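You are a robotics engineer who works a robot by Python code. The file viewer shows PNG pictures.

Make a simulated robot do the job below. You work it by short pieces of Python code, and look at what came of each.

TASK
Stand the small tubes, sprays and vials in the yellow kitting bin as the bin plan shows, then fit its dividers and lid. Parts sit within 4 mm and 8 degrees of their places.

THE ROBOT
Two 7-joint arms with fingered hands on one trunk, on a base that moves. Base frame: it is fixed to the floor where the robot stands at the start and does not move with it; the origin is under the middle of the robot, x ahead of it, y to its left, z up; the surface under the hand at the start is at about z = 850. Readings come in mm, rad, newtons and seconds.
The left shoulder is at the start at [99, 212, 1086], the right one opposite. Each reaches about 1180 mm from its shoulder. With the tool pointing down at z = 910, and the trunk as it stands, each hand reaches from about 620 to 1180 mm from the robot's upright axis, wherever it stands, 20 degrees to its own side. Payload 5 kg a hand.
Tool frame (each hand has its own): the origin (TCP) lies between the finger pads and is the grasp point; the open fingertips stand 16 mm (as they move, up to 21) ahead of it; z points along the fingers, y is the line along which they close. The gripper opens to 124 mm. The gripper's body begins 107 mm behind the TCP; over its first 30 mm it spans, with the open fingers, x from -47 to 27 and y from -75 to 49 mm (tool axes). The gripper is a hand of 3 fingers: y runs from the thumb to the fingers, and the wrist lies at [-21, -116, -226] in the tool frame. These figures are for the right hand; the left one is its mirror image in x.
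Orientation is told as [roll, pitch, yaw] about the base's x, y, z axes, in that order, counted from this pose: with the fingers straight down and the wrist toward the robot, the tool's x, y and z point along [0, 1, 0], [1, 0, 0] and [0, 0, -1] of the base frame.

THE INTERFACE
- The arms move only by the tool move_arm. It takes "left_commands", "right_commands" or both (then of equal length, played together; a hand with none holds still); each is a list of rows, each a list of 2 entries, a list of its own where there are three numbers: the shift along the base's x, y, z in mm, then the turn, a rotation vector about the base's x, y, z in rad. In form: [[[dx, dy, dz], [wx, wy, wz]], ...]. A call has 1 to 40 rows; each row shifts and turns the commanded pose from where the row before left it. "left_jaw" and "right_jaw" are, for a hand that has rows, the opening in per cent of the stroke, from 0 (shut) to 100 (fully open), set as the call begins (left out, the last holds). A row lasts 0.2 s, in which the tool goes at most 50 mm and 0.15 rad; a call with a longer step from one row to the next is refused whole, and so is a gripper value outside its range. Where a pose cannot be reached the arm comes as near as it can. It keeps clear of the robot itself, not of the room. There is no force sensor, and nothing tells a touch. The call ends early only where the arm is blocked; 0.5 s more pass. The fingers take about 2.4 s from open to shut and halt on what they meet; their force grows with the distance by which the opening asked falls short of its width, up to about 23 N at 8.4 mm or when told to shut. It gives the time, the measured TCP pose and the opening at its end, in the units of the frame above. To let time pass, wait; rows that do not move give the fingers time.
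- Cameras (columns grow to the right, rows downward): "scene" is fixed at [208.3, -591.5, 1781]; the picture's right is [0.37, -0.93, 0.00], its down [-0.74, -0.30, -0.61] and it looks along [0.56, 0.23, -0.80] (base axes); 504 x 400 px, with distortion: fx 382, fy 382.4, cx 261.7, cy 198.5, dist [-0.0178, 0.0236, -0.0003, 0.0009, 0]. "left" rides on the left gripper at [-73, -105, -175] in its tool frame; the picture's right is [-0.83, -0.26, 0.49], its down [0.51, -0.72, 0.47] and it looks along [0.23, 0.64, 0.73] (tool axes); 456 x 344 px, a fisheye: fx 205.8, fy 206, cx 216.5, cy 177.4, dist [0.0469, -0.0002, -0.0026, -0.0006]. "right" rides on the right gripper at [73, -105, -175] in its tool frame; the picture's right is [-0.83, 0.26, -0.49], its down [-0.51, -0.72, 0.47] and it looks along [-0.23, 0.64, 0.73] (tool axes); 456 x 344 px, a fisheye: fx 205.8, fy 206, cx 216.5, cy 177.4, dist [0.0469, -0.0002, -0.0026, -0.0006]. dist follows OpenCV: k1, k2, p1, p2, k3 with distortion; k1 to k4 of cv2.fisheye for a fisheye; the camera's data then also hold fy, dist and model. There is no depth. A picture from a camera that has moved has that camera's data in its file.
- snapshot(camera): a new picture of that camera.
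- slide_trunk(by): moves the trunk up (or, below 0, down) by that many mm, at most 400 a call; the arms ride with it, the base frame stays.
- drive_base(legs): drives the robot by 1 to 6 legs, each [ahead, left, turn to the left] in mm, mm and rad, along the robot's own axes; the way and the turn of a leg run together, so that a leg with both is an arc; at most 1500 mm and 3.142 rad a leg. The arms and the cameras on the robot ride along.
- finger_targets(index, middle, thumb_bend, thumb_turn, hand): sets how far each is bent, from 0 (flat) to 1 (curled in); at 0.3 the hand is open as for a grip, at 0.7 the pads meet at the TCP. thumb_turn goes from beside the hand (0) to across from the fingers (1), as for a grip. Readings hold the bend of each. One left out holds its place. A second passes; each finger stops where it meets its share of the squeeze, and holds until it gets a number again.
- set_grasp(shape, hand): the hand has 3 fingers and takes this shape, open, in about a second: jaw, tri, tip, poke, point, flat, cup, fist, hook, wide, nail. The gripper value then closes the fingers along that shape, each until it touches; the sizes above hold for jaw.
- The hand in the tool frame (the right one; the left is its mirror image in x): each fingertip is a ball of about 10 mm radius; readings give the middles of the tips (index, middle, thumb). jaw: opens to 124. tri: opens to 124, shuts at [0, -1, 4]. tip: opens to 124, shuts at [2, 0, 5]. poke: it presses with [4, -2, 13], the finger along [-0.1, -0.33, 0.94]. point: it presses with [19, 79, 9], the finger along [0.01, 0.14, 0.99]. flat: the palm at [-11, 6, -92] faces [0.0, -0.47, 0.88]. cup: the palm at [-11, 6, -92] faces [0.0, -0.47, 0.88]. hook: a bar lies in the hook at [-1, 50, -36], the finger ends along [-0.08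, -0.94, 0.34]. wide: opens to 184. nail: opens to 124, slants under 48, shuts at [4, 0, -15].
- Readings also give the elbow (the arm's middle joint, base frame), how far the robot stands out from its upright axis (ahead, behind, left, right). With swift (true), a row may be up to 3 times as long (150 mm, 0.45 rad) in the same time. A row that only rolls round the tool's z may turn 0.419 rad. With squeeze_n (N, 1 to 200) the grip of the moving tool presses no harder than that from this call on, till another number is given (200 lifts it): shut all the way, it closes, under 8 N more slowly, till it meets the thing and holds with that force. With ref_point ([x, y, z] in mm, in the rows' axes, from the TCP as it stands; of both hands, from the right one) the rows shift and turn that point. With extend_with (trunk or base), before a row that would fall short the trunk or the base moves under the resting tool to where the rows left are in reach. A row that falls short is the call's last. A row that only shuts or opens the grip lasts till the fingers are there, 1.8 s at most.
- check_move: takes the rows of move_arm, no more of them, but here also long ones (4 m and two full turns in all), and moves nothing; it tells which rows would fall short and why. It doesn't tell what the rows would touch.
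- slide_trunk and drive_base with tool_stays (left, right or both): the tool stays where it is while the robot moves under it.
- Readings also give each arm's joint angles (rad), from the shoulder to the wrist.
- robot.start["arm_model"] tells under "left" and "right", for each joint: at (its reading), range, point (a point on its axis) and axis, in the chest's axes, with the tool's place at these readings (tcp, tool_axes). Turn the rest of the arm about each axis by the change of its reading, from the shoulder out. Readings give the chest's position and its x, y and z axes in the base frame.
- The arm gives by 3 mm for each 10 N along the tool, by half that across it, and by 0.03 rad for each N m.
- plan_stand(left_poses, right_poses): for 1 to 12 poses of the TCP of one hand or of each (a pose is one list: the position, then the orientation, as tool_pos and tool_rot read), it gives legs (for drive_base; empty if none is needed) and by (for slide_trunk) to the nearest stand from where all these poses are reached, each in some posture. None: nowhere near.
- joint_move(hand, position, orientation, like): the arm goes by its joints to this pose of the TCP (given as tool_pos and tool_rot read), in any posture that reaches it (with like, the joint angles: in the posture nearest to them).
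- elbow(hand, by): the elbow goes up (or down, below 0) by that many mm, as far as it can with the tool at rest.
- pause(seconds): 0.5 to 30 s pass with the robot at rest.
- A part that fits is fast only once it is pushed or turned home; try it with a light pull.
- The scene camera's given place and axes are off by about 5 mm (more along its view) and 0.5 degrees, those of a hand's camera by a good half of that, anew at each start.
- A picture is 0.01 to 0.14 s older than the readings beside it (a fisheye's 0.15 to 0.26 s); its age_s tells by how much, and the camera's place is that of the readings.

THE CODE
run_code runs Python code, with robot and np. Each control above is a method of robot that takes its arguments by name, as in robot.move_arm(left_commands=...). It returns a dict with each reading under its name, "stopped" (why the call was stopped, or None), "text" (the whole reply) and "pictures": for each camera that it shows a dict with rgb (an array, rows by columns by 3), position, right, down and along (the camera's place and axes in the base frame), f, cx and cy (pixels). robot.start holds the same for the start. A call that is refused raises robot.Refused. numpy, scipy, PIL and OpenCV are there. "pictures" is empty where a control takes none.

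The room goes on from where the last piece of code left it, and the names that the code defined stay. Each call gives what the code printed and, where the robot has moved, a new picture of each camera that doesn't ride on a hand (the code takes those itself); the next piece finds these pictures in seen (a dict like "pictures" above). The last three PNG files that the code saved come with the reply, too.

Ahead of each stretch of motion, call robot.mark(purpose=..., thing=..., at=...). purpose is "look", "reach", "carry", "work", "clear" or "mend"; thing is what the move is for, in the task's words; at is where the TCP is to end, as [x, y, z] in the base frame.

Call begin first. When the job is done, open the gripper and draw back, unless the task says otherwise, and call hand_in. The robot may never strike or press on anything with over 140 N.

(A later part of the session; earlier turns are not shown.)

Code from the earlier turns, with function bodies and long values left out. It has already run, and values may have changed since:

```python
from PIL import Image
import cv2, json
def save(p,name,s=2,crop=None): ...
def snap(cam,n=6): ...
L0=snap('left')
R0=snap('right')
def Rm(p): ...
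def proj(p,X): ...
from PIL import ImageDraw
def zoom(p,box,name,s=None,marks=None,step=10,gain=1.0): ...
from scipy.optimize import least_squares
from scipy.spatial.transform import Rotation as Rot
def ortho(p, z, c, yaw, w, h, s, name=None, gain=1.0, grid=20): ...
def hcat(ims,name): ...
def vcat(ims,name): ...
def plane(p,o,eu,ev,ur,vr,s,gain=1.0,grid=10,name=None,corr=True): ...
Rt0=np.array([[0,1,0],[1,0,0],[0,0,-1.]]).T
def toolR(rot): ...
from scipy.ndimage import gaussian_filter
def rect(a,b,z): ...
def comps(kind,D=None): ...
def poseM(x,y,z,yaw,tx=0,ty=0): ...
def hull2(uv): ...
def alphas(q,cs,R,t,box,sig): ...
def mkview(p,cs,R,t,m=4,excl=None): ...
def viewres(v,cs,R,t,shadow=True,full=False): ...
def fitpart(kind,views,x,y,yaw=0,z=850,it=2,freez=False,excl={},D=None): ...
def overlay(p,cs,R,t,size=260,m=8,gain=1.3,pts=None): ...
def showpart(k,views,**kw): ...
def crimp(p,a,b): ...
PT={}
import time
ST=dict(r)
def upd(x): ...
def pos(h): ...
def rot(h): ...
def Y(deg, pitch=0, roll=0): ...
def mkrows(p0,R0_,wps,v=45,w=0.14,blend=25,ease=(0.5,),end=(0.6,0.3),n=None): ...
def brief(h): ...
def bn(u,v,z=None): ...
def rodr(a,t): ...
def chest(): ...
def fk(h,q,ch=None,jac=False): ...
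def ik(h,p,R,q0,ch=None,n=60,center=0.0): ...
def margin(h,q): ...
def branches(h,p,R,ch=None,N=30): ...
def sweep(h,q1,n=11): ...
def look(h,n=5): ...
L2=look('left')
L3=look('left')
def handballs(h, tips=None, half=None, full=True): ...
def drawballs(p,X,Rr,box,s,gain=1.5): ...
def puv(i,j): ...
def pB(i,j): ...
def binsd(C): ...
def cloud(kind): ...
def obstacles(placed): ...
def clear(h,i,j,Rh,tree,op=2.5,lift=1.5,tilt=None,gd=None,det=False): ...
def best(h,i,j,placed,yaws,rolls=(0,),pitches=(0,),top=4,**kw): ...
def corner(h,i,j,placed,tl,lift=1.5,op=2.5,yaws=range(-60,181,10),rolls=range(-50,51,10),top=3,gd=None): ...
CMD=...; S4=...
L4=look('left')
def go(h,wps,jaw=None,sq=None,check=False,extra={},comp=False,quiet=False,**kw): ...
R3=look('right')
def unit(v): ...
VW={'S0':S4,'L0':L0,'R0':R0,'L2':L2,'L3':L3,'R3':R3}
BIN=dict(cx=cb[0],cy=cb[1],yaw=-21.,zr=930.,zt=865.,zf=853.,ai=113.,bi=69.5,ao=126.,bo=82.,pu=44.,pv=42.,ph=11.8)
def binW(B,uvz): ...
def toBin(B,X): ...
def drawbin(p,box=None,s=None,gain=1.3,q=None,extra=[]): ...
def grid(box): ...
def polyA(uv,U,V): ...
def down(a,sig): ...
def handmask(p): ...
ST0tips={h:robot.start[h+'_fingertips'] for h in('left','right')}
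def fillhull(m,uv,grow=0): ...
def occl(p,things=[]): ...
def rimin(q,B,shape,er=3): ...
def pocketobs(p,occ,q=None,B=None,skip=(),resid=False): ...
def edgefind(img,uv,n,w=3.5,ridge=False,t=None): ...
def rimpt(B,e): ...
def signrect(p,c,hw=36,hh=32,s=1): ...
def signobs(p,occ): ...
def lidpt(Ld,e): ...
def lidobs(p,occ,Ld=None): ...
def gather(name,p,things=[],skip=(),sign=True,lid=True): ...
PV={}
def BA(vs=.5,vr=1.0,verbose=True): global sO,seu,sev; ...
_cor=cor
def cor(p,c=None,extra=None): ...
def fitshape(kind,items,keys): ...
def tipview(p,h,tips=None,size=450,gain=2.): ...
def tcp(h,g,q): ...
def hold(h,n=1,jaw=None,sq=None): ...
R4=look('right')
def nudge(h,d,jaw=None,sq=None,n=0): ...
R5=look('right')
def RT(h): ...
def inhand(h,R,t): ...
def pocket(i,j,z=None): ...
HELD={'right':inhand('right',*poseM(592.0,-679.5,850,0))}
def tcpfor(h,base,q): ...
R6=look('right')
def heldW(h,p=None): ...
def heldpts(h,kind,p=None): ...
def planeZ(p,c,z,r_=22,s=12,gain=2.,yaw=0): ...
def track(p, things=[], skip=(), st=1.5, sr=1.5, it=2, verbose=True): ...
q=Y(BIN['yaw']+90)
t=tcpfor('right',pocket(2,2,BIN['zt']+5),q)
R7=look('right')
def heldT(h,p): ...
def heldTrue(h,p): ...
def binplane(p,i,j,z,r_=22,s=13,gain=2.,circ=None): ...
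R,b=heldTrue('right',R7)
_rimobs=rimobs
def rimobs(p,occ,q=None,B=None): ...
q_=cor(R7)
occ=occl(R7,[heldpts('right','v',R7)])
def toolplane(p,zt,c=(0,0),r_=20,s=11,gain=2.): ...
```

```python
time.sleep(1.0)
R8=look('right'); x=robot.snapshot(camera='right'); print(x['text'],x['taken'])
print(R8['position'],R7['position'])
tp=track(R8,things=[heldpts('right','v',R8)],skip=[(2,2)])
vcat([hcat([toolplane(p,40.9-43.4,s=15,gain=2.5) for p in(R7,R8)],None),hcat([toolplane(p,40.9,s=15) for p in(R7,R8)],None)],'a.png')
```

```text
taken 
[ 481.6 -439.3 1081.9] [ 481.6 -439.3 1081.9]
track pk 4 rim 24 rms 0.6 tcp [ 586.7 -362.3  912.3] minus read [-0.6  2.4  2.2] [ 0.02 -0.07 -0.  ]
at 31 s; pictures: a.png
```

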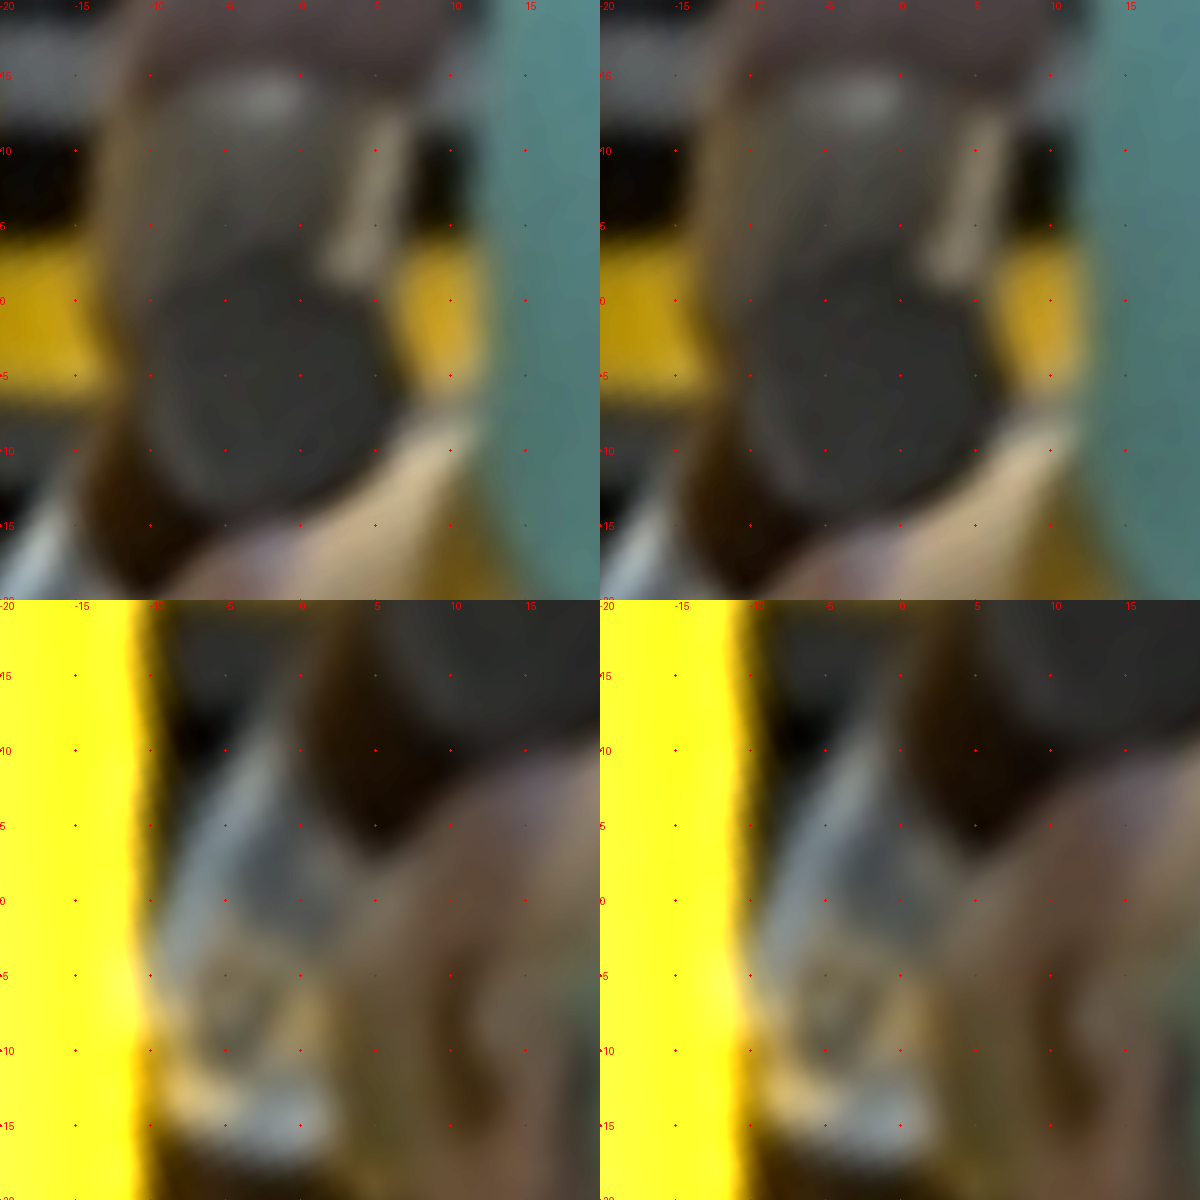

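```python
def pair(a,b):
    A=a['rgb'].astype(float).mean(2);B=b['rgb'].astype(float).mean(2)
    return Image.fromarray(np.clip(np.dstack([A,B,B])*2,0,255).astype(np.uint8))
pair(R6,R8).crop((170,100,456,344)).resize((1430,1220),Image.BICUBIC).save('a.png')
def shift(a,b,box):
    x0,y0,x1,y1=box
    f=lambda p,m: (lambda g: gaussian_filter(g,1)-gaussian_filter(g,4))(p['rgb'].astype(np.float32).mean(2))[y0-m:y1+m,x0-m:x1+m].copy()
    try: cc,W=cv2.findTransformECC(f(a,0),f(b,5),np.array([[1,0,5],[0,1,5]],np.float32),cv2.MOTION_TRANSLATION,(3,50,1e-5),None,1)
    except cv2.error: return None
    return (W[:,2]-5).round(2),round(cc,2)
for p in (R3,R4,R5,R6,R8): print([shift(R0,p,b) for b in((375,210,400,235),(270,155,315,225))])
```

```text
[(array([ 0.08, -0.24], dtype=float32), 0.99), (array([-0.58,  0.11], dtype=float32), 0.95)]
[(array([ 0.03, -0.25], dtype=float32), 1.0), (array([-0.65,  0.14], dtype=float32), 0.94)]
[(array([ 0.04, -0.26], dtype=float32), 1.0), (array([-1.17,  0.28], dtype=float32), 0.83)]
[(array([ 0.05, -0.31], dtype=float32), 0.98), (array([-1.1 , -0.37], dtype=float32), 0.74)]
[(array([ 0.06, -0.33], dtype=float32), 0.98), (array([-1.04, -0.16], dtype=float32), 0.76)]
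at 31 s; pictures: a.png
```

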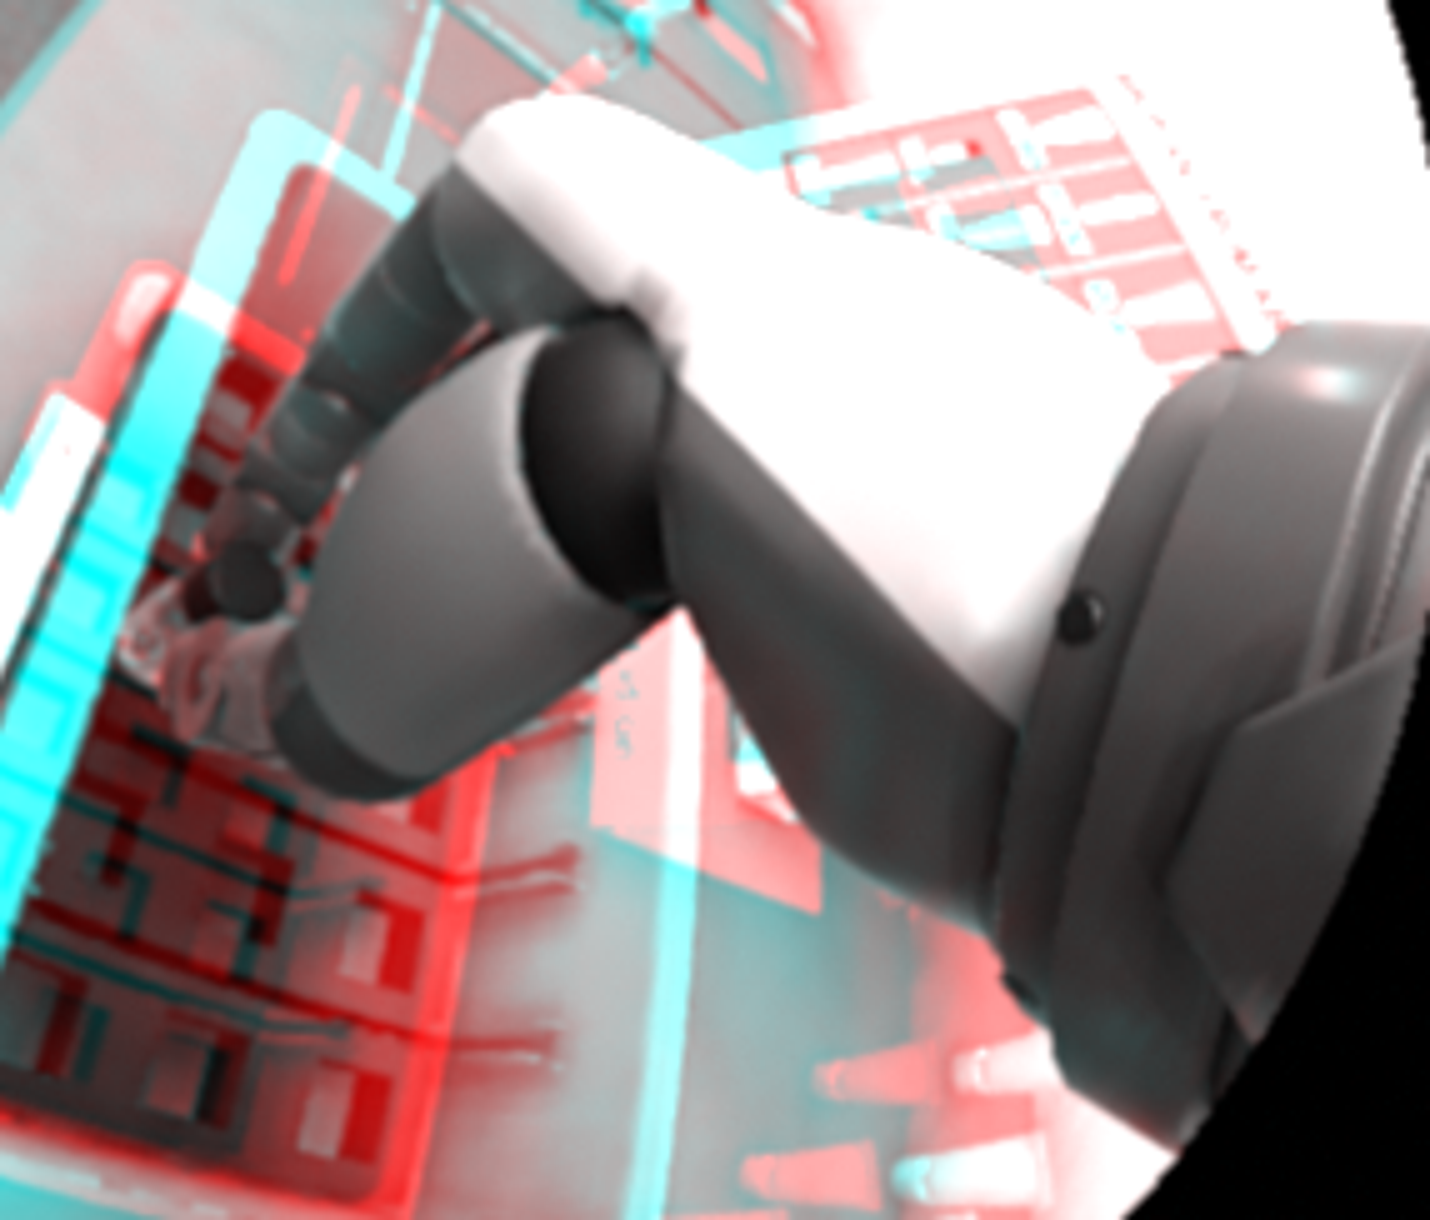

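```python
def ortho3(R): U,_,Vt=np.linalg.svd(R); return U@Vt
MOUNT={}
for h,p in(('left',L0),('right',R0)):
    Rt=toolR(robot.start[h+'_tool_rot']); tp=np.array(robot.start[h+'_tool_pos'])
    MOUNT[h]=(Rt.T@ortho3(Rm(p)).T,Rt.T@(p['position']-tp)); print(h,MOUNT[h][0].T.round(4),MOUNT[h][1].round(1))
def settool(p):
    Rc,tc=MOUNT[p['cam']]; Rt=ortho3(Rm(p)).T@Rc.T; p['tool']=(p['position']-Rt@tc,Rot.from_matrix(Rt@Rt0.T))
for n,p in dict(L2=L2,L3=L3,L4=L4,R3=R3,R4=R4,R5=R5,R6=R6,R7=R7).items():
    old=p['tool']; settool(p); print(n,(p['tool'][0]-old[0]).round(1),np.degrees((p['tool'][1]*old[1].inv()).as_rotvec()).round(2))
settool(R8)
def look(h,n=4):
    robot.snapshot(camera=h); p=snap(h,n); settool(p); p['tips']=np.array(ST[h+'_fingertips']); return p
for p,c in((R3,[595.7,-681.1,940]),(R4,[593.3,-679.6,891]),(R5,[593.2,-681.45,891.7]),(R6,[586.9,-368.8,988.9]),(R8,CMD['right'][0])):
    tp=track(p,things=[heldpts('right','v',p)] if p in [] or p is R6 or p is R8 else []); print('   minus cmd',(tp-c).round(1))
vcat([hcat([toolplane(p,40.9-43.4,s=11,gain=2.5) for p in(R5,R6,R8)],None),hcat([toolplane(p,40.9,s=11) for p in(R5,R6,R8)],None)],'a.png')
```

```text
left [[-0.8301 -0.2616  0.4924]
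 [ 0.507  -0.7218  0.4712]
 [ 0.2321  0.6408  0.7318]] [ -74.6 -103.5 -176. ]
right [[-0.8307  0.2607 -0.4919]
 [-0.5063 -0.721   0.473 ]
 [-0.2314  0.642   0.731 ]] [  72.2 -105.1 -173.1]
L2 [2.3 0.5 0.4] [-0.01  0.13 -0.03]
L3 [2.5 3.9 1.9] [ 0.08 -0.01 -0.05]
L4 [2.5 3.9 1.9] [ 0.06 -0.01 -0.05]
R3 [ 0.5  1.  -0.2] [ 0.03 -0.07  0.04]
R4 [-0.8 -0.8  0.9] [-0.18  0.09 -0.  ]
R5 [-2.3  1.2  0.6] [-0.12  0.01  0.04]
R6 [-1.2  0.1  1.4] [ 0.02 -0.07  0.13]
R7 [-0.4 -2.2 -1.1] [-0.08  0.08  0.11]
track pk 9 rim 40 rms 0.66 tcp [ 594.9 -679.8  940.6] minus read [-0.3 -0.5 -0.3] [-0.1   0.09 -0.03]
   minus cmd [-0.8  1.3  0.6]
track pk 9 rim 32 rms 0.63 tcp [ 592.6 -679.   892.3] minus read [0.3 0.2 1.1] [-0.01  0.01 -0.01]
   minus cmd [-0.7  0.6  1.3]
track pk 9 rim 32 rms 0.62 tcp [ 592.4 -680.7  892.1] minus read [ 0.7 -0.7  0.6] [-0.07  0.03 -0.03]
   minus cmd [-0.8  0.7  0.4]
track pk 9 rim 41 rms 0.76 tcp [ 586.5 -367.9  989.5] minus read [ 0.3 -0.3 -1.3] [-0.03 -0.05  0.01]
   minus cmd [-0.4  0.9  0.6]
track pk 4 rim 22 rms 0.62 tcp [ 586.3 -364.5  911.2] minus read [-0.5  2.4  2.2] [ 0.02 -0.07 -0.  ]
   minus cmd [0.2 1.6 0.9]
at 31 s; pictures: a.png
```

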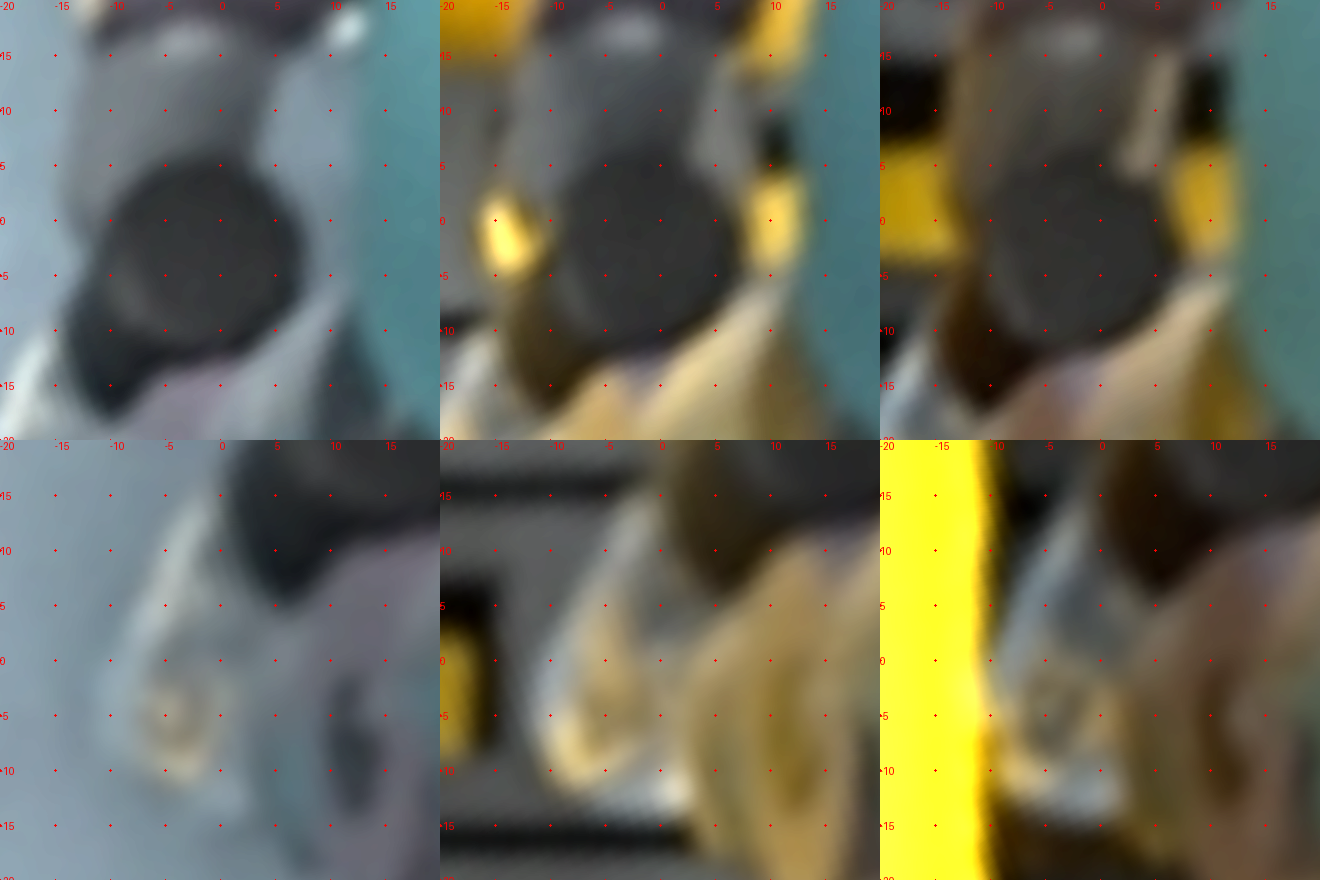

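```python
MOUNT={'right':(MOUNT['right'][0],np.array([73,-105,-175.])),'left':(MOUNT['left'][0],np.array([-73,-105,-175.]))}
def repose(p,c,q2=None):
    Rc,tc=MOUNT[p['cam']]; p.setdefault('raw',dict(position=p['position'].copy(),R=ortho3(Rm(p))))
    q=Rot.from_matrix(p['raw']['R'].T@Rc.T@Rt0.T)
    if q2 is not None: q=Rot.concatenate([q,q2]).mean()
    Rt=q.as_matrix()@Rt0; p['tool']=(np.array(c,float),q); p['position']=p['tool'][0]+Rt@tc; p['right'],p['down'],p['along']=(Rt@Rc).T
    p['readpos']=p['raw']['position']-Rt@tc
E=lambda *a: Rot.from_euler('xyz',a,degrees=True)
for p,c,q2 in((R3,[595.7,-681.1,940],E(0,.3,25.1)),(R4,[593.3,-679.6,891],E(0,.3,25.1)),(R5,[593.2,-681.45,891.7],E(0,.3,25.1)),(R6,[586.9,-368.8,988.9],E(-.1,-.1,68.9)),(R7,CMD['right'][0],rot('right')),(R8,CMD['right'][0],rot('right')),
  (L2,[745.8,147.2,1010],E(-.06,-.06,-49)),(L3,CMD['left'][0],E(-.06,-.06,-49)),(L4,CMD['left'][0],E(-.06,-.06,-49))):
    repose(p,c,q2); print((p['readpos']-c).round(1))
for p,h in((L0,'left'),(R0,'right')):
    repose(p,[0,0,0]); c=(p['readpos']+robot.start[h+'_tool_pos'])/2; repose(p,c,Rot.from_euler('xyz',robot.start[h+'_tool_rot'])); p['tips']=np.array(ST0tips[h])
def look(h,n=4):
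    p=snap(h,n); repose(p,CMD[h][0],rot(h)); p['tips']=np.array(ST[h+'_fingertips']); return p
PV.clear(); R8['name']='R8'; VW.update(R4=R4,R6=R6,R8=R8)
for it in range(2):
    for k,p in VW.items():
        gather(k,p,things=[heldpts('right','v',p)] if k in('R6','R8') else [],skip=[(2,2)] if k=='R8' else (),sign=k not in('R6','R8','R4'))
    BA(vs=.6,vr=.8,verbose=it)
```

```text
[-0.3  1.  -1. ]
[-0.7 -0.  -1.7]
[-1.3  0.8 -2.1]
[ 0.   0.7 -0. ]
[ 1.6 -1.1 -3.1]
[ 1.6 -1.1 -3.1]
[ 1.6 -0.4  1. ]
[1.8 1.1 2. ]
[1.9 1.  2.3]
S0 {'pk': 8, 'rim': 52, 'sg': 17, 'lid': 24}
L0 {'pk': 14, 'rim': 44, 'sg': 15, 'lid': 19}
R0 {'pk': 8, 'rim': 40, 'sg': 15, 'lid': 17}
L2 {'pk': 4, 'rim': 8, 'sg': 15, 'lid': 24}
L3 {'pk': 2, 'rim': 3, 'sg': 15, 'lid': 24}
R3 {'pk': 9, 'rim': 39, 'sg': 7, 'lid': 8}
R4 {'pk': 9, 'rim': 33, 'sg': 0, 'lid': 0}
R6 {'pk': 10, 'rim': 40, 'sg': 0, 'lid': 9}
R8 {'pk': 4, 'rim': 22, 'sg': 0, 'lid': 8}
{'cx': 622.74, 'cy': -384.08, 'yaw': -20.51, 'zr': 929.85, 'zt': 864.73, 'zf': 852.23, 'ai': 113.57, 'bi': 69.46, 'ao': 126.4, 'bo': 81.9, 'pu': 44.18, 'pv': 42.3, 'ph': 11.25} [0.72 0.69 0.1  2.37 2.4 ]
{'cx': 794.62, 'cy': -101.42, 'yaw': -21.91, 'z': 850.62, 'a': 109.69, 'b': 65.58}
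S0 {'pk': 8, 'rim': 52, 'sg': 17, 'lid': 24}
L0 {'pk': 14, 'rim': 44, 'sg': 15, 'lid': 19}
R0 {'pk': 8, 'rim': 40, 'sg': 15, 'lid': 17}
L2 {'pk': 4, 'rim': 8, 'sg': 15, 'lid': 24}
L3 {'pk': 2, 'rim': 3, 'sg': 15, 'lid': 24}
R3 {'pk': 9, 'rim': 39, 'sg': 7, 'lid': 9}
R4 {'pk': 9, 'rim': 32, 'sg': 0, 'lid': 0}
R6 {'pk': 10, 'rim': 40, 'sg': 0, 'lid': 9}
R8 {'pk': 4, 'rim': 22, 'sg': 0, 'lid': 8}
scene [ 4.3 -0.8  3.2  9.1  0.6 -4.9] +- [2.4 2.6 2.3 2.3 2.3 1.8] bias -0.0
left [-1.   4.1 -2.2 -5.   1.8 -3.2] +- [1.4 1.6 1.9 1.6 1.7 1.6] bias 0.15
right [-1.3  2.8 -1.3 -2.2  0.2 -1.4] +- [1.3 1.3 1.8 1.4 1.4 1.4] bias 0.08
S0 {'pk': 0.09, 'rim': 0.6, 'lid': 0.06, 'sg': 0.04} 
L0 {'pk': 0.07, 'rim': 0.17, 'lid': 0.17, 'sg': 0.06} [ 0.4  0.3  0.3 -0.5  0.3  0. ]
R0 {'pk': 0.09, 'rim': 0.16, 'lid': 0.07, 'sg': 0.04} [ 0.3 -0.4 -0.2  0.4  0.2  0.6]
L2 {'pk': 0.25, 'rim': 0.26, 'lid': 0.07, 'sg': 0.06} [-0.2 -0.5 -0.1  0.4 -0.4 -0.1]
L3 {'pk': 0.32, 'rim': 0.29, 'lid': 0.06, 'sg': 0.04} [-0.2  0.3 -0.3 -0.   0.2 -0. ]
R3 {'pk': 0.31, 'rim': 0.12, 'lid': 0.11, 'sg': 0.04} [-0.4  0.1 -0.1 -0.3 -0.3 -0.2]
R6 {'pk': 0.18, 'rim': 0.38, 'lid': 0.12} [-0.3  0.4  0.1 -0.3 -0.3 -0.4]
R4 {'pk': 0.26, 'rim': 0.16} [ 0.1  0.1 -0.3 -0.2 -0.  -0.1]
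R8 {'pk': 0.2, 'rim': 0.2, 'lid': 0.09} [ 0.2 -0.1  0.3  0.3  0.5  0.1]
{'cx': 622.71, 'cy': -384.11, 'yaw': -20.5, 'zr': 929.95, 'zt': 864.9, 'zf': 852.4, 'ai': 113.54, 'bi': 69.4, 'ao': 126.35, 'bo': 81.91, 'pu': 44.17, 'pv': 42.3, 'ph': 11.25} [0.73 0.69 0.1  2.36 2.39]
{'cx': 794.61, 'cy': -101.47, 'yaw': -21.92, 'z': 850.57, 'a': 109.65, 'b': 65.57}
at 31 s; pictures: none, as the robot has not moved
```

```python
cb=(BIN['cx'],BIN['cy']); yb=np.radians(BIN['yaw'])
tp=track(R8,things=[heldpts('right','v',R8)],skip=[(2,2)],st=.7,sr=1)
print(fitpart('v',[R4],592,-679.5,excl={id(R4):handmask(R4)}),R5['tool'][0])
def circ(im,c,r_,R_=20,s=11,col=(255,0,0)):
    d=ImageDraw.Draw(im); d.ellipse([(R_-c[0]-r_)*s,(R_-c[1]-r_)*s,(R_-c[0]+r_)*s,(R_-c[1]+r_)*s],outline=col); return im
c=(1.5,-3.0)
vcat([hcat([circ(toolplane(p,41.7-43.4,s=11,gain=2.5),c,9.1) for p in(R5,R6,R8)],None),hcat([circ(toolplane(p,41.7,s=11),c,10.3) for p in(R5,R6,R8)],None)],'a.png')
```

```text
track pk 4 rim 22 rms 0.54 tcp [ 586.4 -365.8  910.3] minus read [ 0.3  0.3 -0. ] [ 0.01 -0.02  0.01]
(array([ 592.91769187, -680.31179438,    0.        ,  850.        ]), np.float64(4.7122316953530365)) [ 593.2  -681.45  891.7 ]
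at 31 s; pictures: a.png
```

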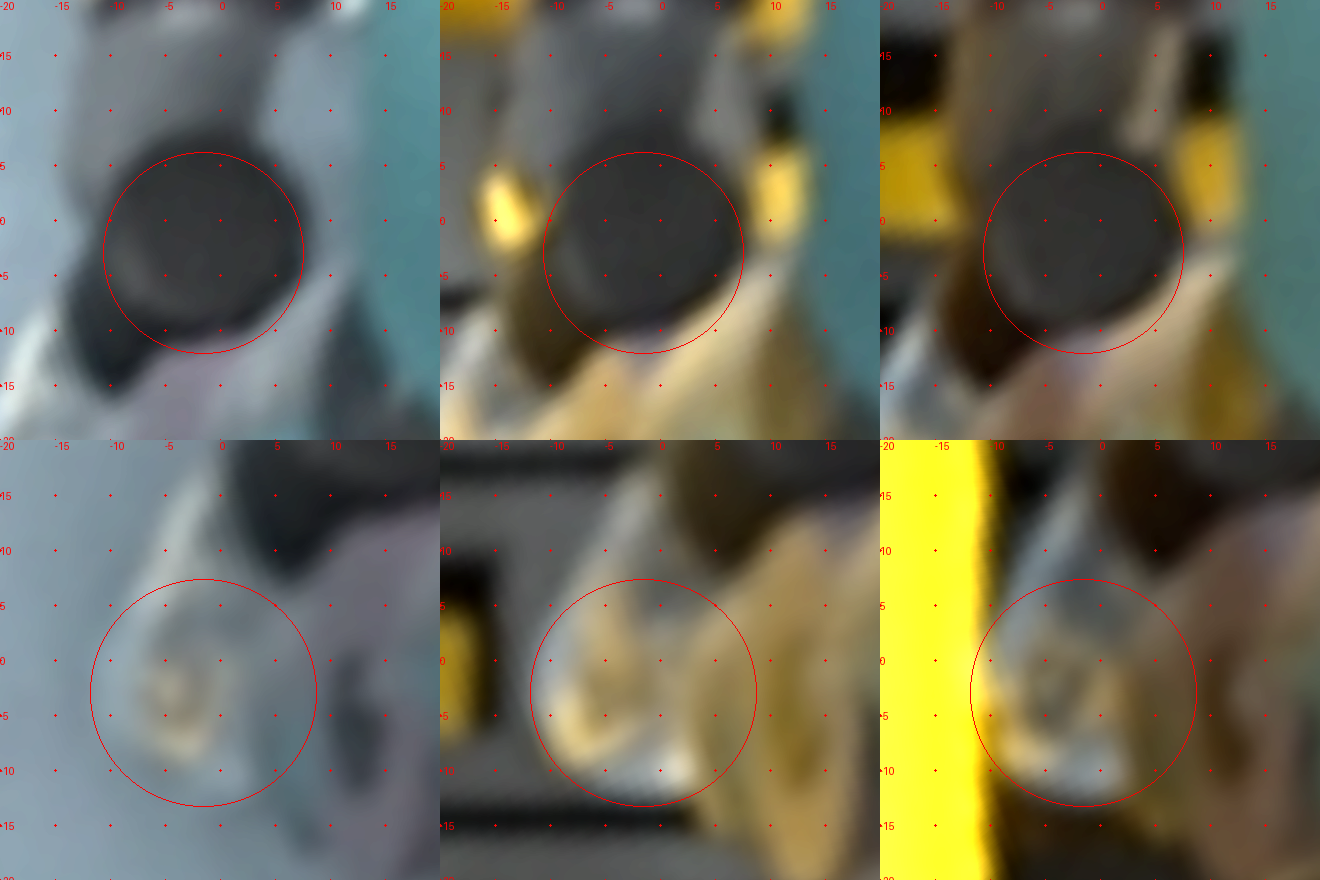

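```python
HELD['right']=(np.diag([1.,-1,-1]),np.array([.85,-1.5,41.7]))
R,b=heldTrue('right',R8); d=pocket(2,2,BIN['zf']+1.0)-b; print(d)
p0=CMD['right'][0]
go('right',[(p0+[d[0],d[1],-1.5],None),(p0+d,None)],v=5,blend=0,ease=(),end=(.6,))
R9=look('right'); tp=track(R9,things=[heldpts('right','v',R9)],skip=[(2,2)],st=.7,sr=1)
c=HELD['right'][1][:2]
vcat([hcat([circ(toolplane(p,41.7-43.4,s=11,gain=2.5),c,9.1) for p in(R8,R9)],None),hcat([circ(toolplane(p,41.7,s=11),c,10.3) for p in(R8,R9)],None)],'a.png')
zoom(R9,(170,170,260,260),'b.png',gain=2)
```

```text
[ -2.12963032  -2.44794753 -15.22550281]
right t 31.6 [584.8, -367.1, 895.5] [-0.1 -0.2 68.9] gap 16.4 tips [[2.8, 15.7, 5.5], [-13.2, -3.0, -69.8], [1.2, -18.8, 2.8]] q [1.199, 1.403, -0.398, 2.053, 1.916, -1.271, -0.665] elb [178.1, -680.1, 1023.9]  
   err [0.8 1.5 0.4] [ 0.12 -0.17 -0.35]
track pk 4 rim 19 rms 0.7 tcp [ 584.2 -367.8  895.4] minus read [0.2 0.8 0.2] [ 0.03 -0.03 -0.01]
at 32 s; pictures: scene, a.png, b.png
```

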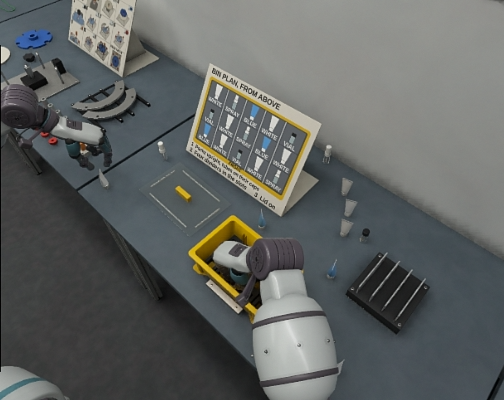

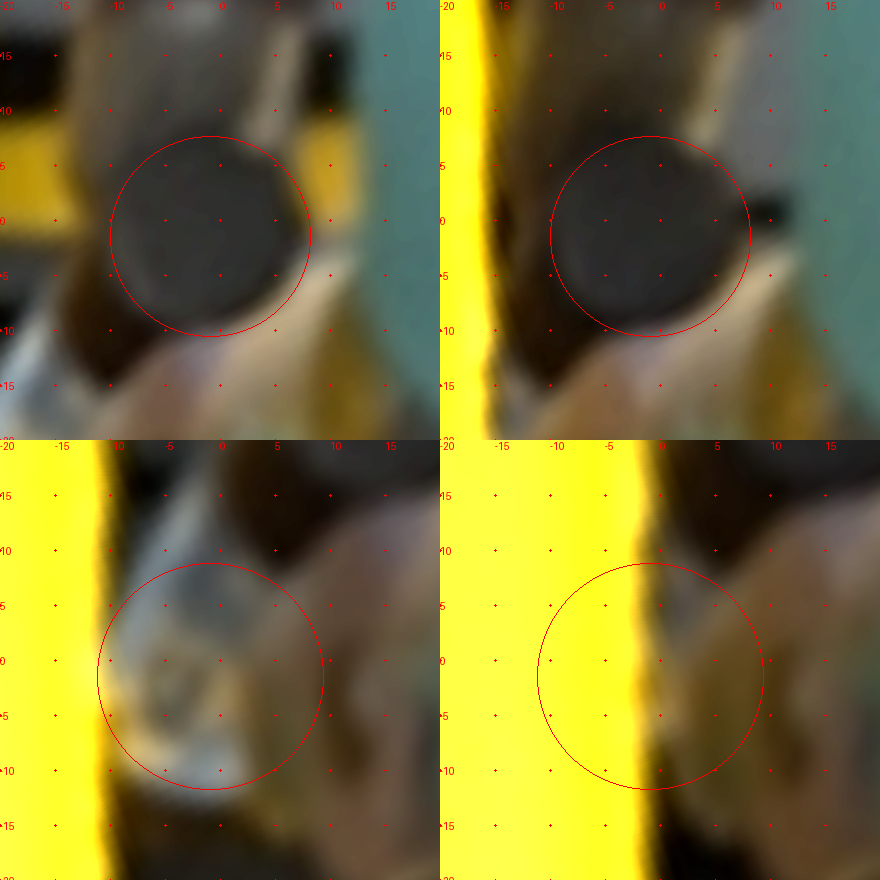

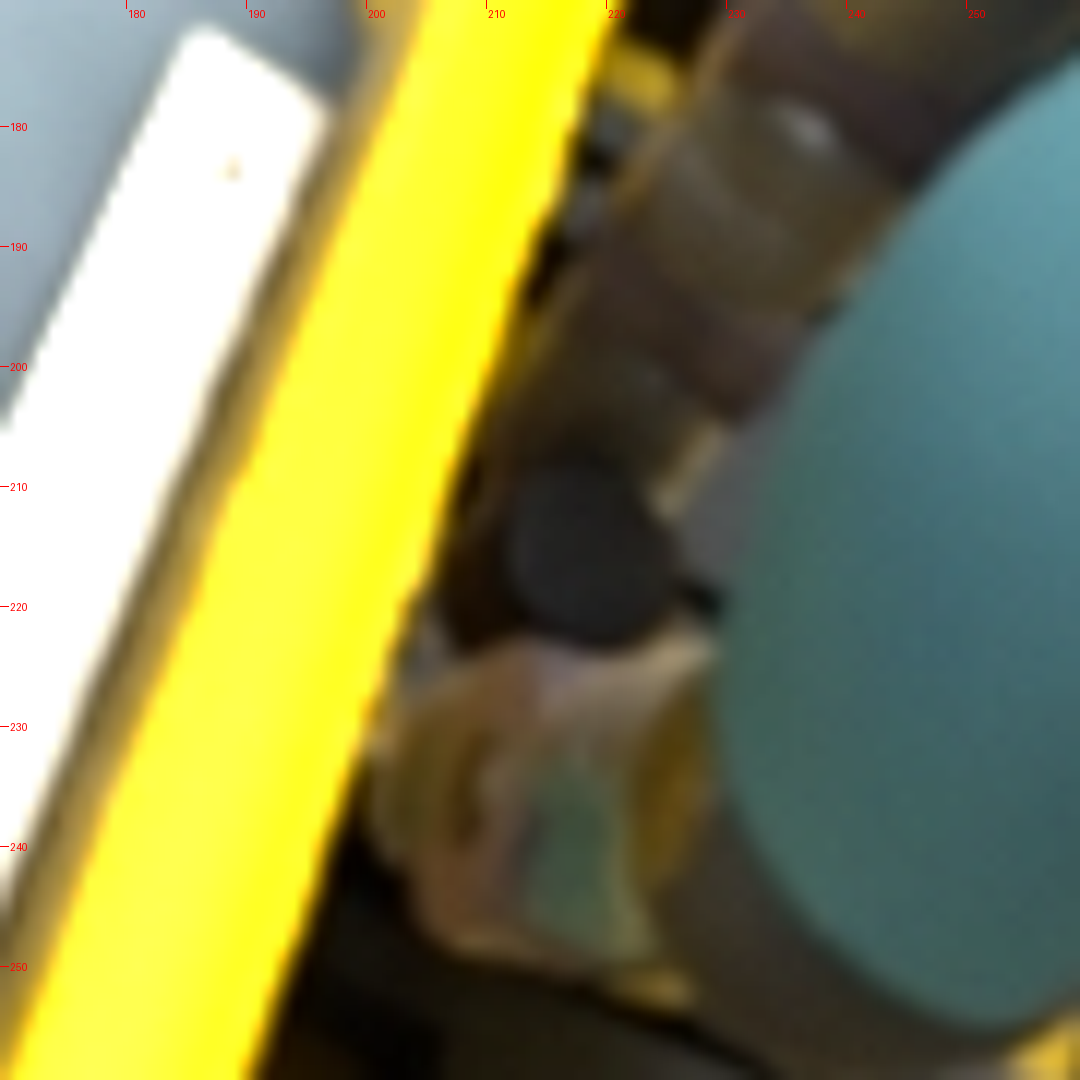

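```python
robot.mark(purpose='clear',thing='vial',at=(CMD['right'][0]+[0,0,85]).tolist())
hold('right',2,jaw=21)
p0=CMD['right'][0]
go('right',[(p0+[0,0,85],None)],v=35,end=(.8,))
R10=look('right'); drawbin(R10,s=5).save('b.png')
PT['v1'],e=fitpart('v',[S4,L0,R0],*PT['v1'][:2]); a=PT['v1']; print(a)
robot.mark(purpose='reach',thing='vial',at=[a[0],a[1],1000])
go('right',[([a[0],a[1],1000],Y(24))],jaw=32,v=48)
R11=look('right'); save(R11,'a.png',3)
```

```text
right t 33.3 [584.7, -367.0, 895.6] [-0.1 -0.2 68.9] gap 26.7 tips [[1.7, 21.8, 4.9], [-11.6, -4.7, -61.1], [-0.2, -23.9, 3.2]] q [1.199, 1.403, -0.396, 2.053, 1.916, -1.271, -0.665] elb [178.1, -680.1, 1023.9]  
   err [0.7 1.6 0.5]
right t 34.6 [584.7, -368.4, 980.4] [-0.1 -0.2 68.9] gap 26.7 tips [[1.7, 21.8, 4.9], [-12.0, -4.2, -57.2], [-0.2, -23.9, 3.2]] q [1.388, 1.34, -0.37, 2.021, 1.953, -1.457, -0.565] elb [206.3, -674.1, 1019.9]  
   err [0.7 0.2 0.3] [ 0.12 -0.17 -0.35]
[ 854.71057368 -647.10303056    0.          850.        ]
right t 37.1 [854.0, -647.6, 1000.2] [ 0.5 -0.2 24.2] gap 38.5 tips [[1.1, 29.4, 5.0], [-12.0, -4.2, -57.2], [-0.4, -31.3, 3.1]] q [1.899, 0.981, -0.562, 1.005, 1.337, -1.532, -0.552] elb [376.1, -599.4, 1031.5]  
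   err [-0.7 -0.5  0.2] [0.49 0.03 0.18]
at 37 s; pictures: scene, b.png, a.png
```

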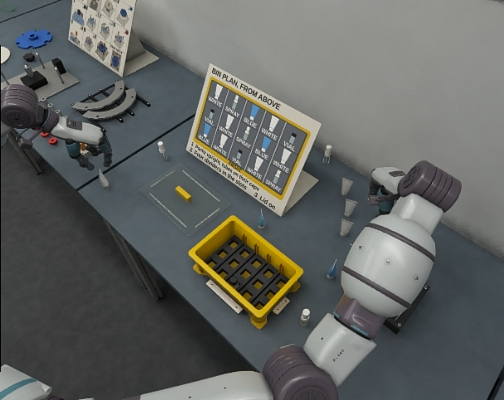

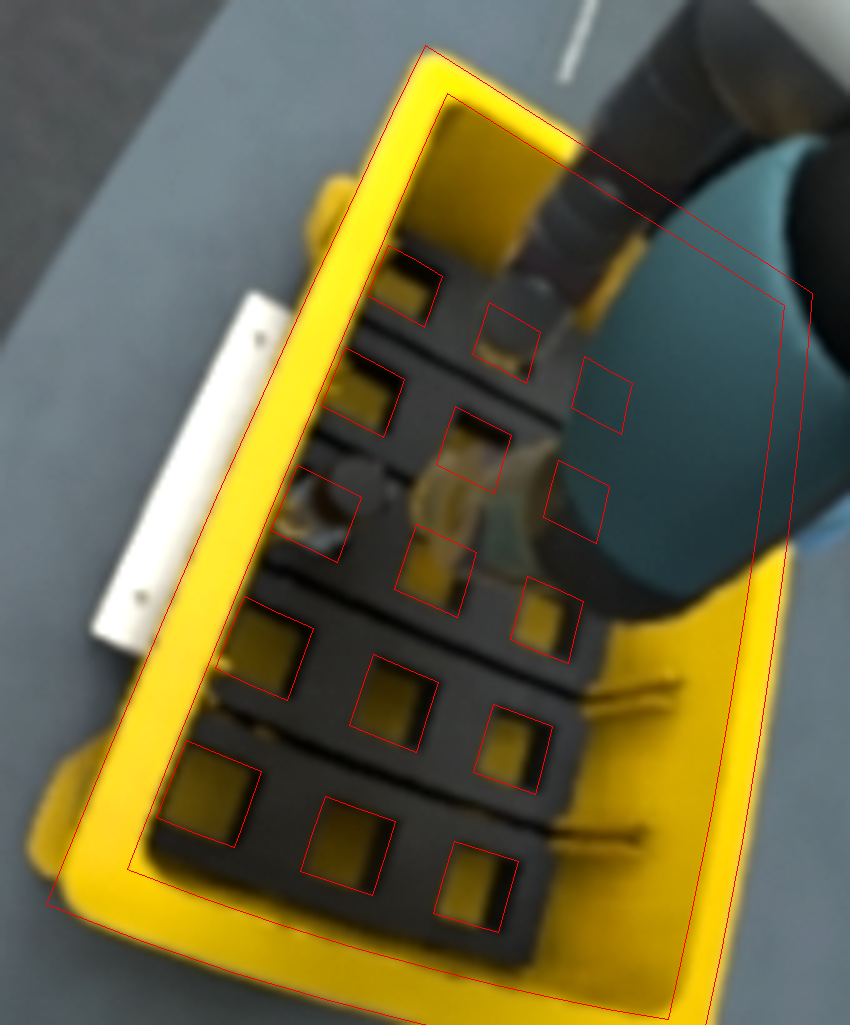

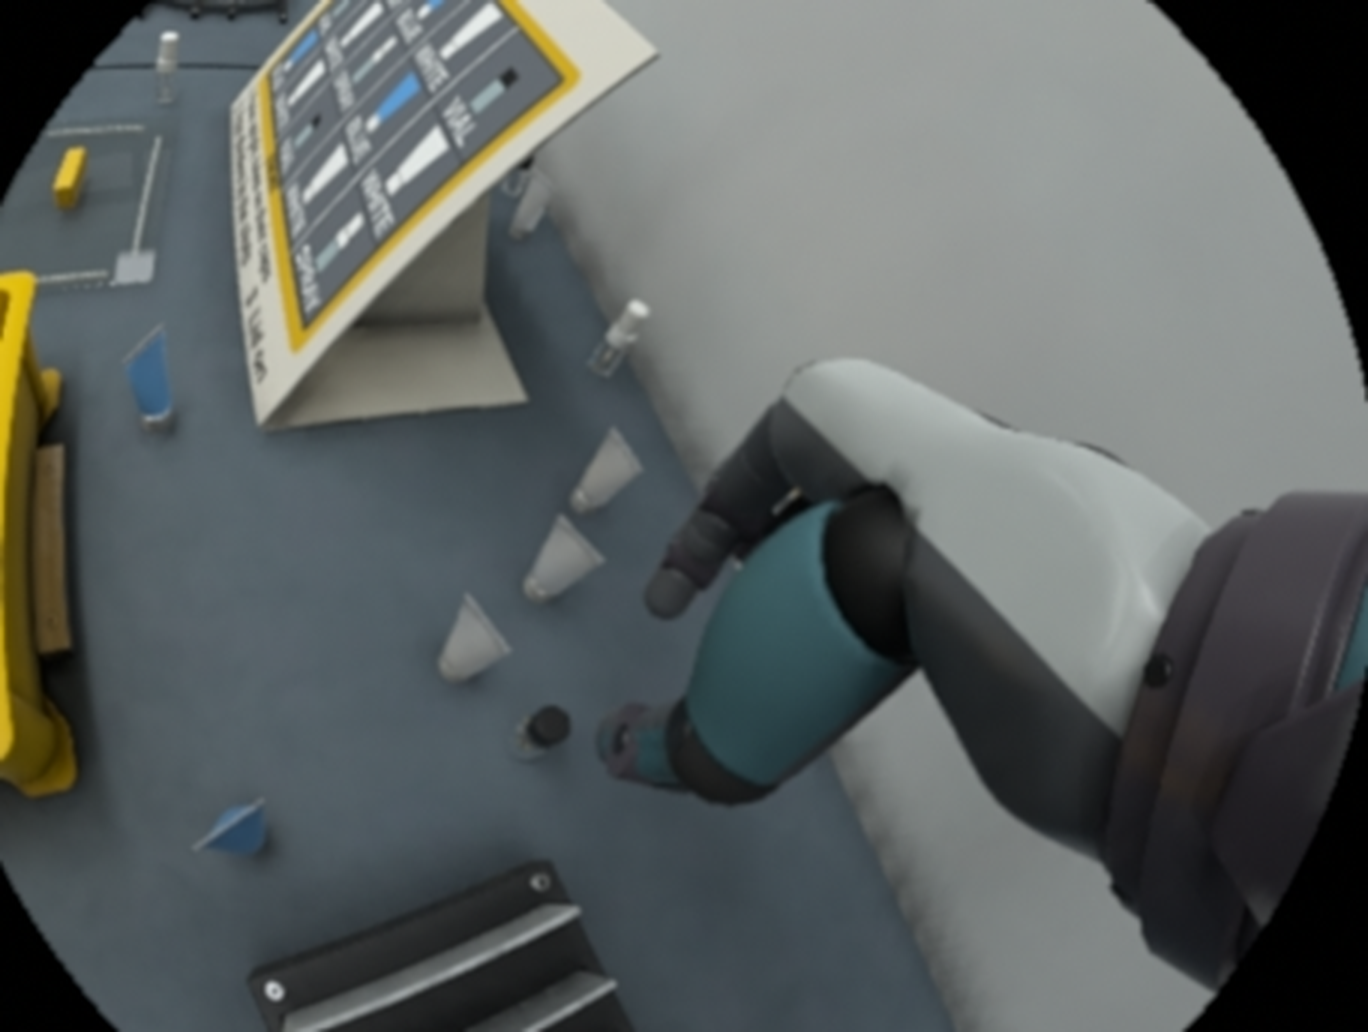

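```python
print(ST['text'])
R11['name']='R11'; gather('R11',R11); BA(verbose=False)
zoom(R11,(140,20,230,140),'a.png',gain=1.5)
ortho(R11,850,(1050,-300),yb,700,420,2,'b.png',gain=1.4,grid=50)
```

```text
time_s: 37.1
left_tool_pos: [746.5, 146.8, 950.3]
left_tool_rot: [-0.001, -0.001, -0.855]
left_finger_gap: 23.4
left_shape: tip
left_bend: [0.61, 0.93, 0.62, 1.0]
left_fingertips: [[-1.3, 22.2, 5.9], [13.3, -4.0, -56.5], [-0.3, -23.1, 2.9]]
left_joint angles: [1.95, 0.89, -1.042, 1.894, 1.461, -1.29, 0.094]
left_elbow: [416.5, 563.8, 1021.8]
right_tool_pos: [854.0, -647.6, 1000.2]
right_tool_rot: [0.008, -0.003, 0.422]
right_finger_gap: 38.5
right_shape: tip
right_bend: [0.56, 0.93, 0.57, 1.0]
right_fingertips: [[1.1, 29.4, 5.0], [-12.0, -4.2, -57.2], [-0.4, -31.3, 3.1]]
right_joint angles: [1.899, 0.981, -0.562, 1.005, 1.337, -1.532, -0.552]
right_elbow: [376.1, -599.4, 1031.5]
right joints allow a turn about the tool's z of: [2.793, -0.698]
trunk travel left (down, up): [-275.0, 288.0]
robot x, y, heading: [-4.1, -1.1, -0.003]
stands out: [914.0, 297.0, 657.0, 789.0]
chest position: [83.3, 0.1, 1098.2]
chest axes: [[0.8072, 0.0001, -0.5902], [0.0, 1.0, 0.0002], [0.5902, -0.0002, 0.8072]]
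R11 {'pk': 0, 'rim': 0, 'sg': 11, 'lid': 9}
{'cx': 622.56, 'cy': -384.27, 'yaw': -20.52, 'zr': 929.88, 'zt': 864.82, 'zf': 852.32, 'ai': 113.53, 'bi': 69.39, 'ao': 126.39, 'bo': 81.91, 'pu': 44.18, 'pv': 42.3, 'ph': 11.25} [0.67 0.63 0.09 2.34 2.36]
{'cx': 794.71, 'cy': -101.7, 'yaw': -21.93, 'z': 850.14, 'a': 109.75, 'b': 65.65}
at 37 s; pictures: a.png, b.png
```

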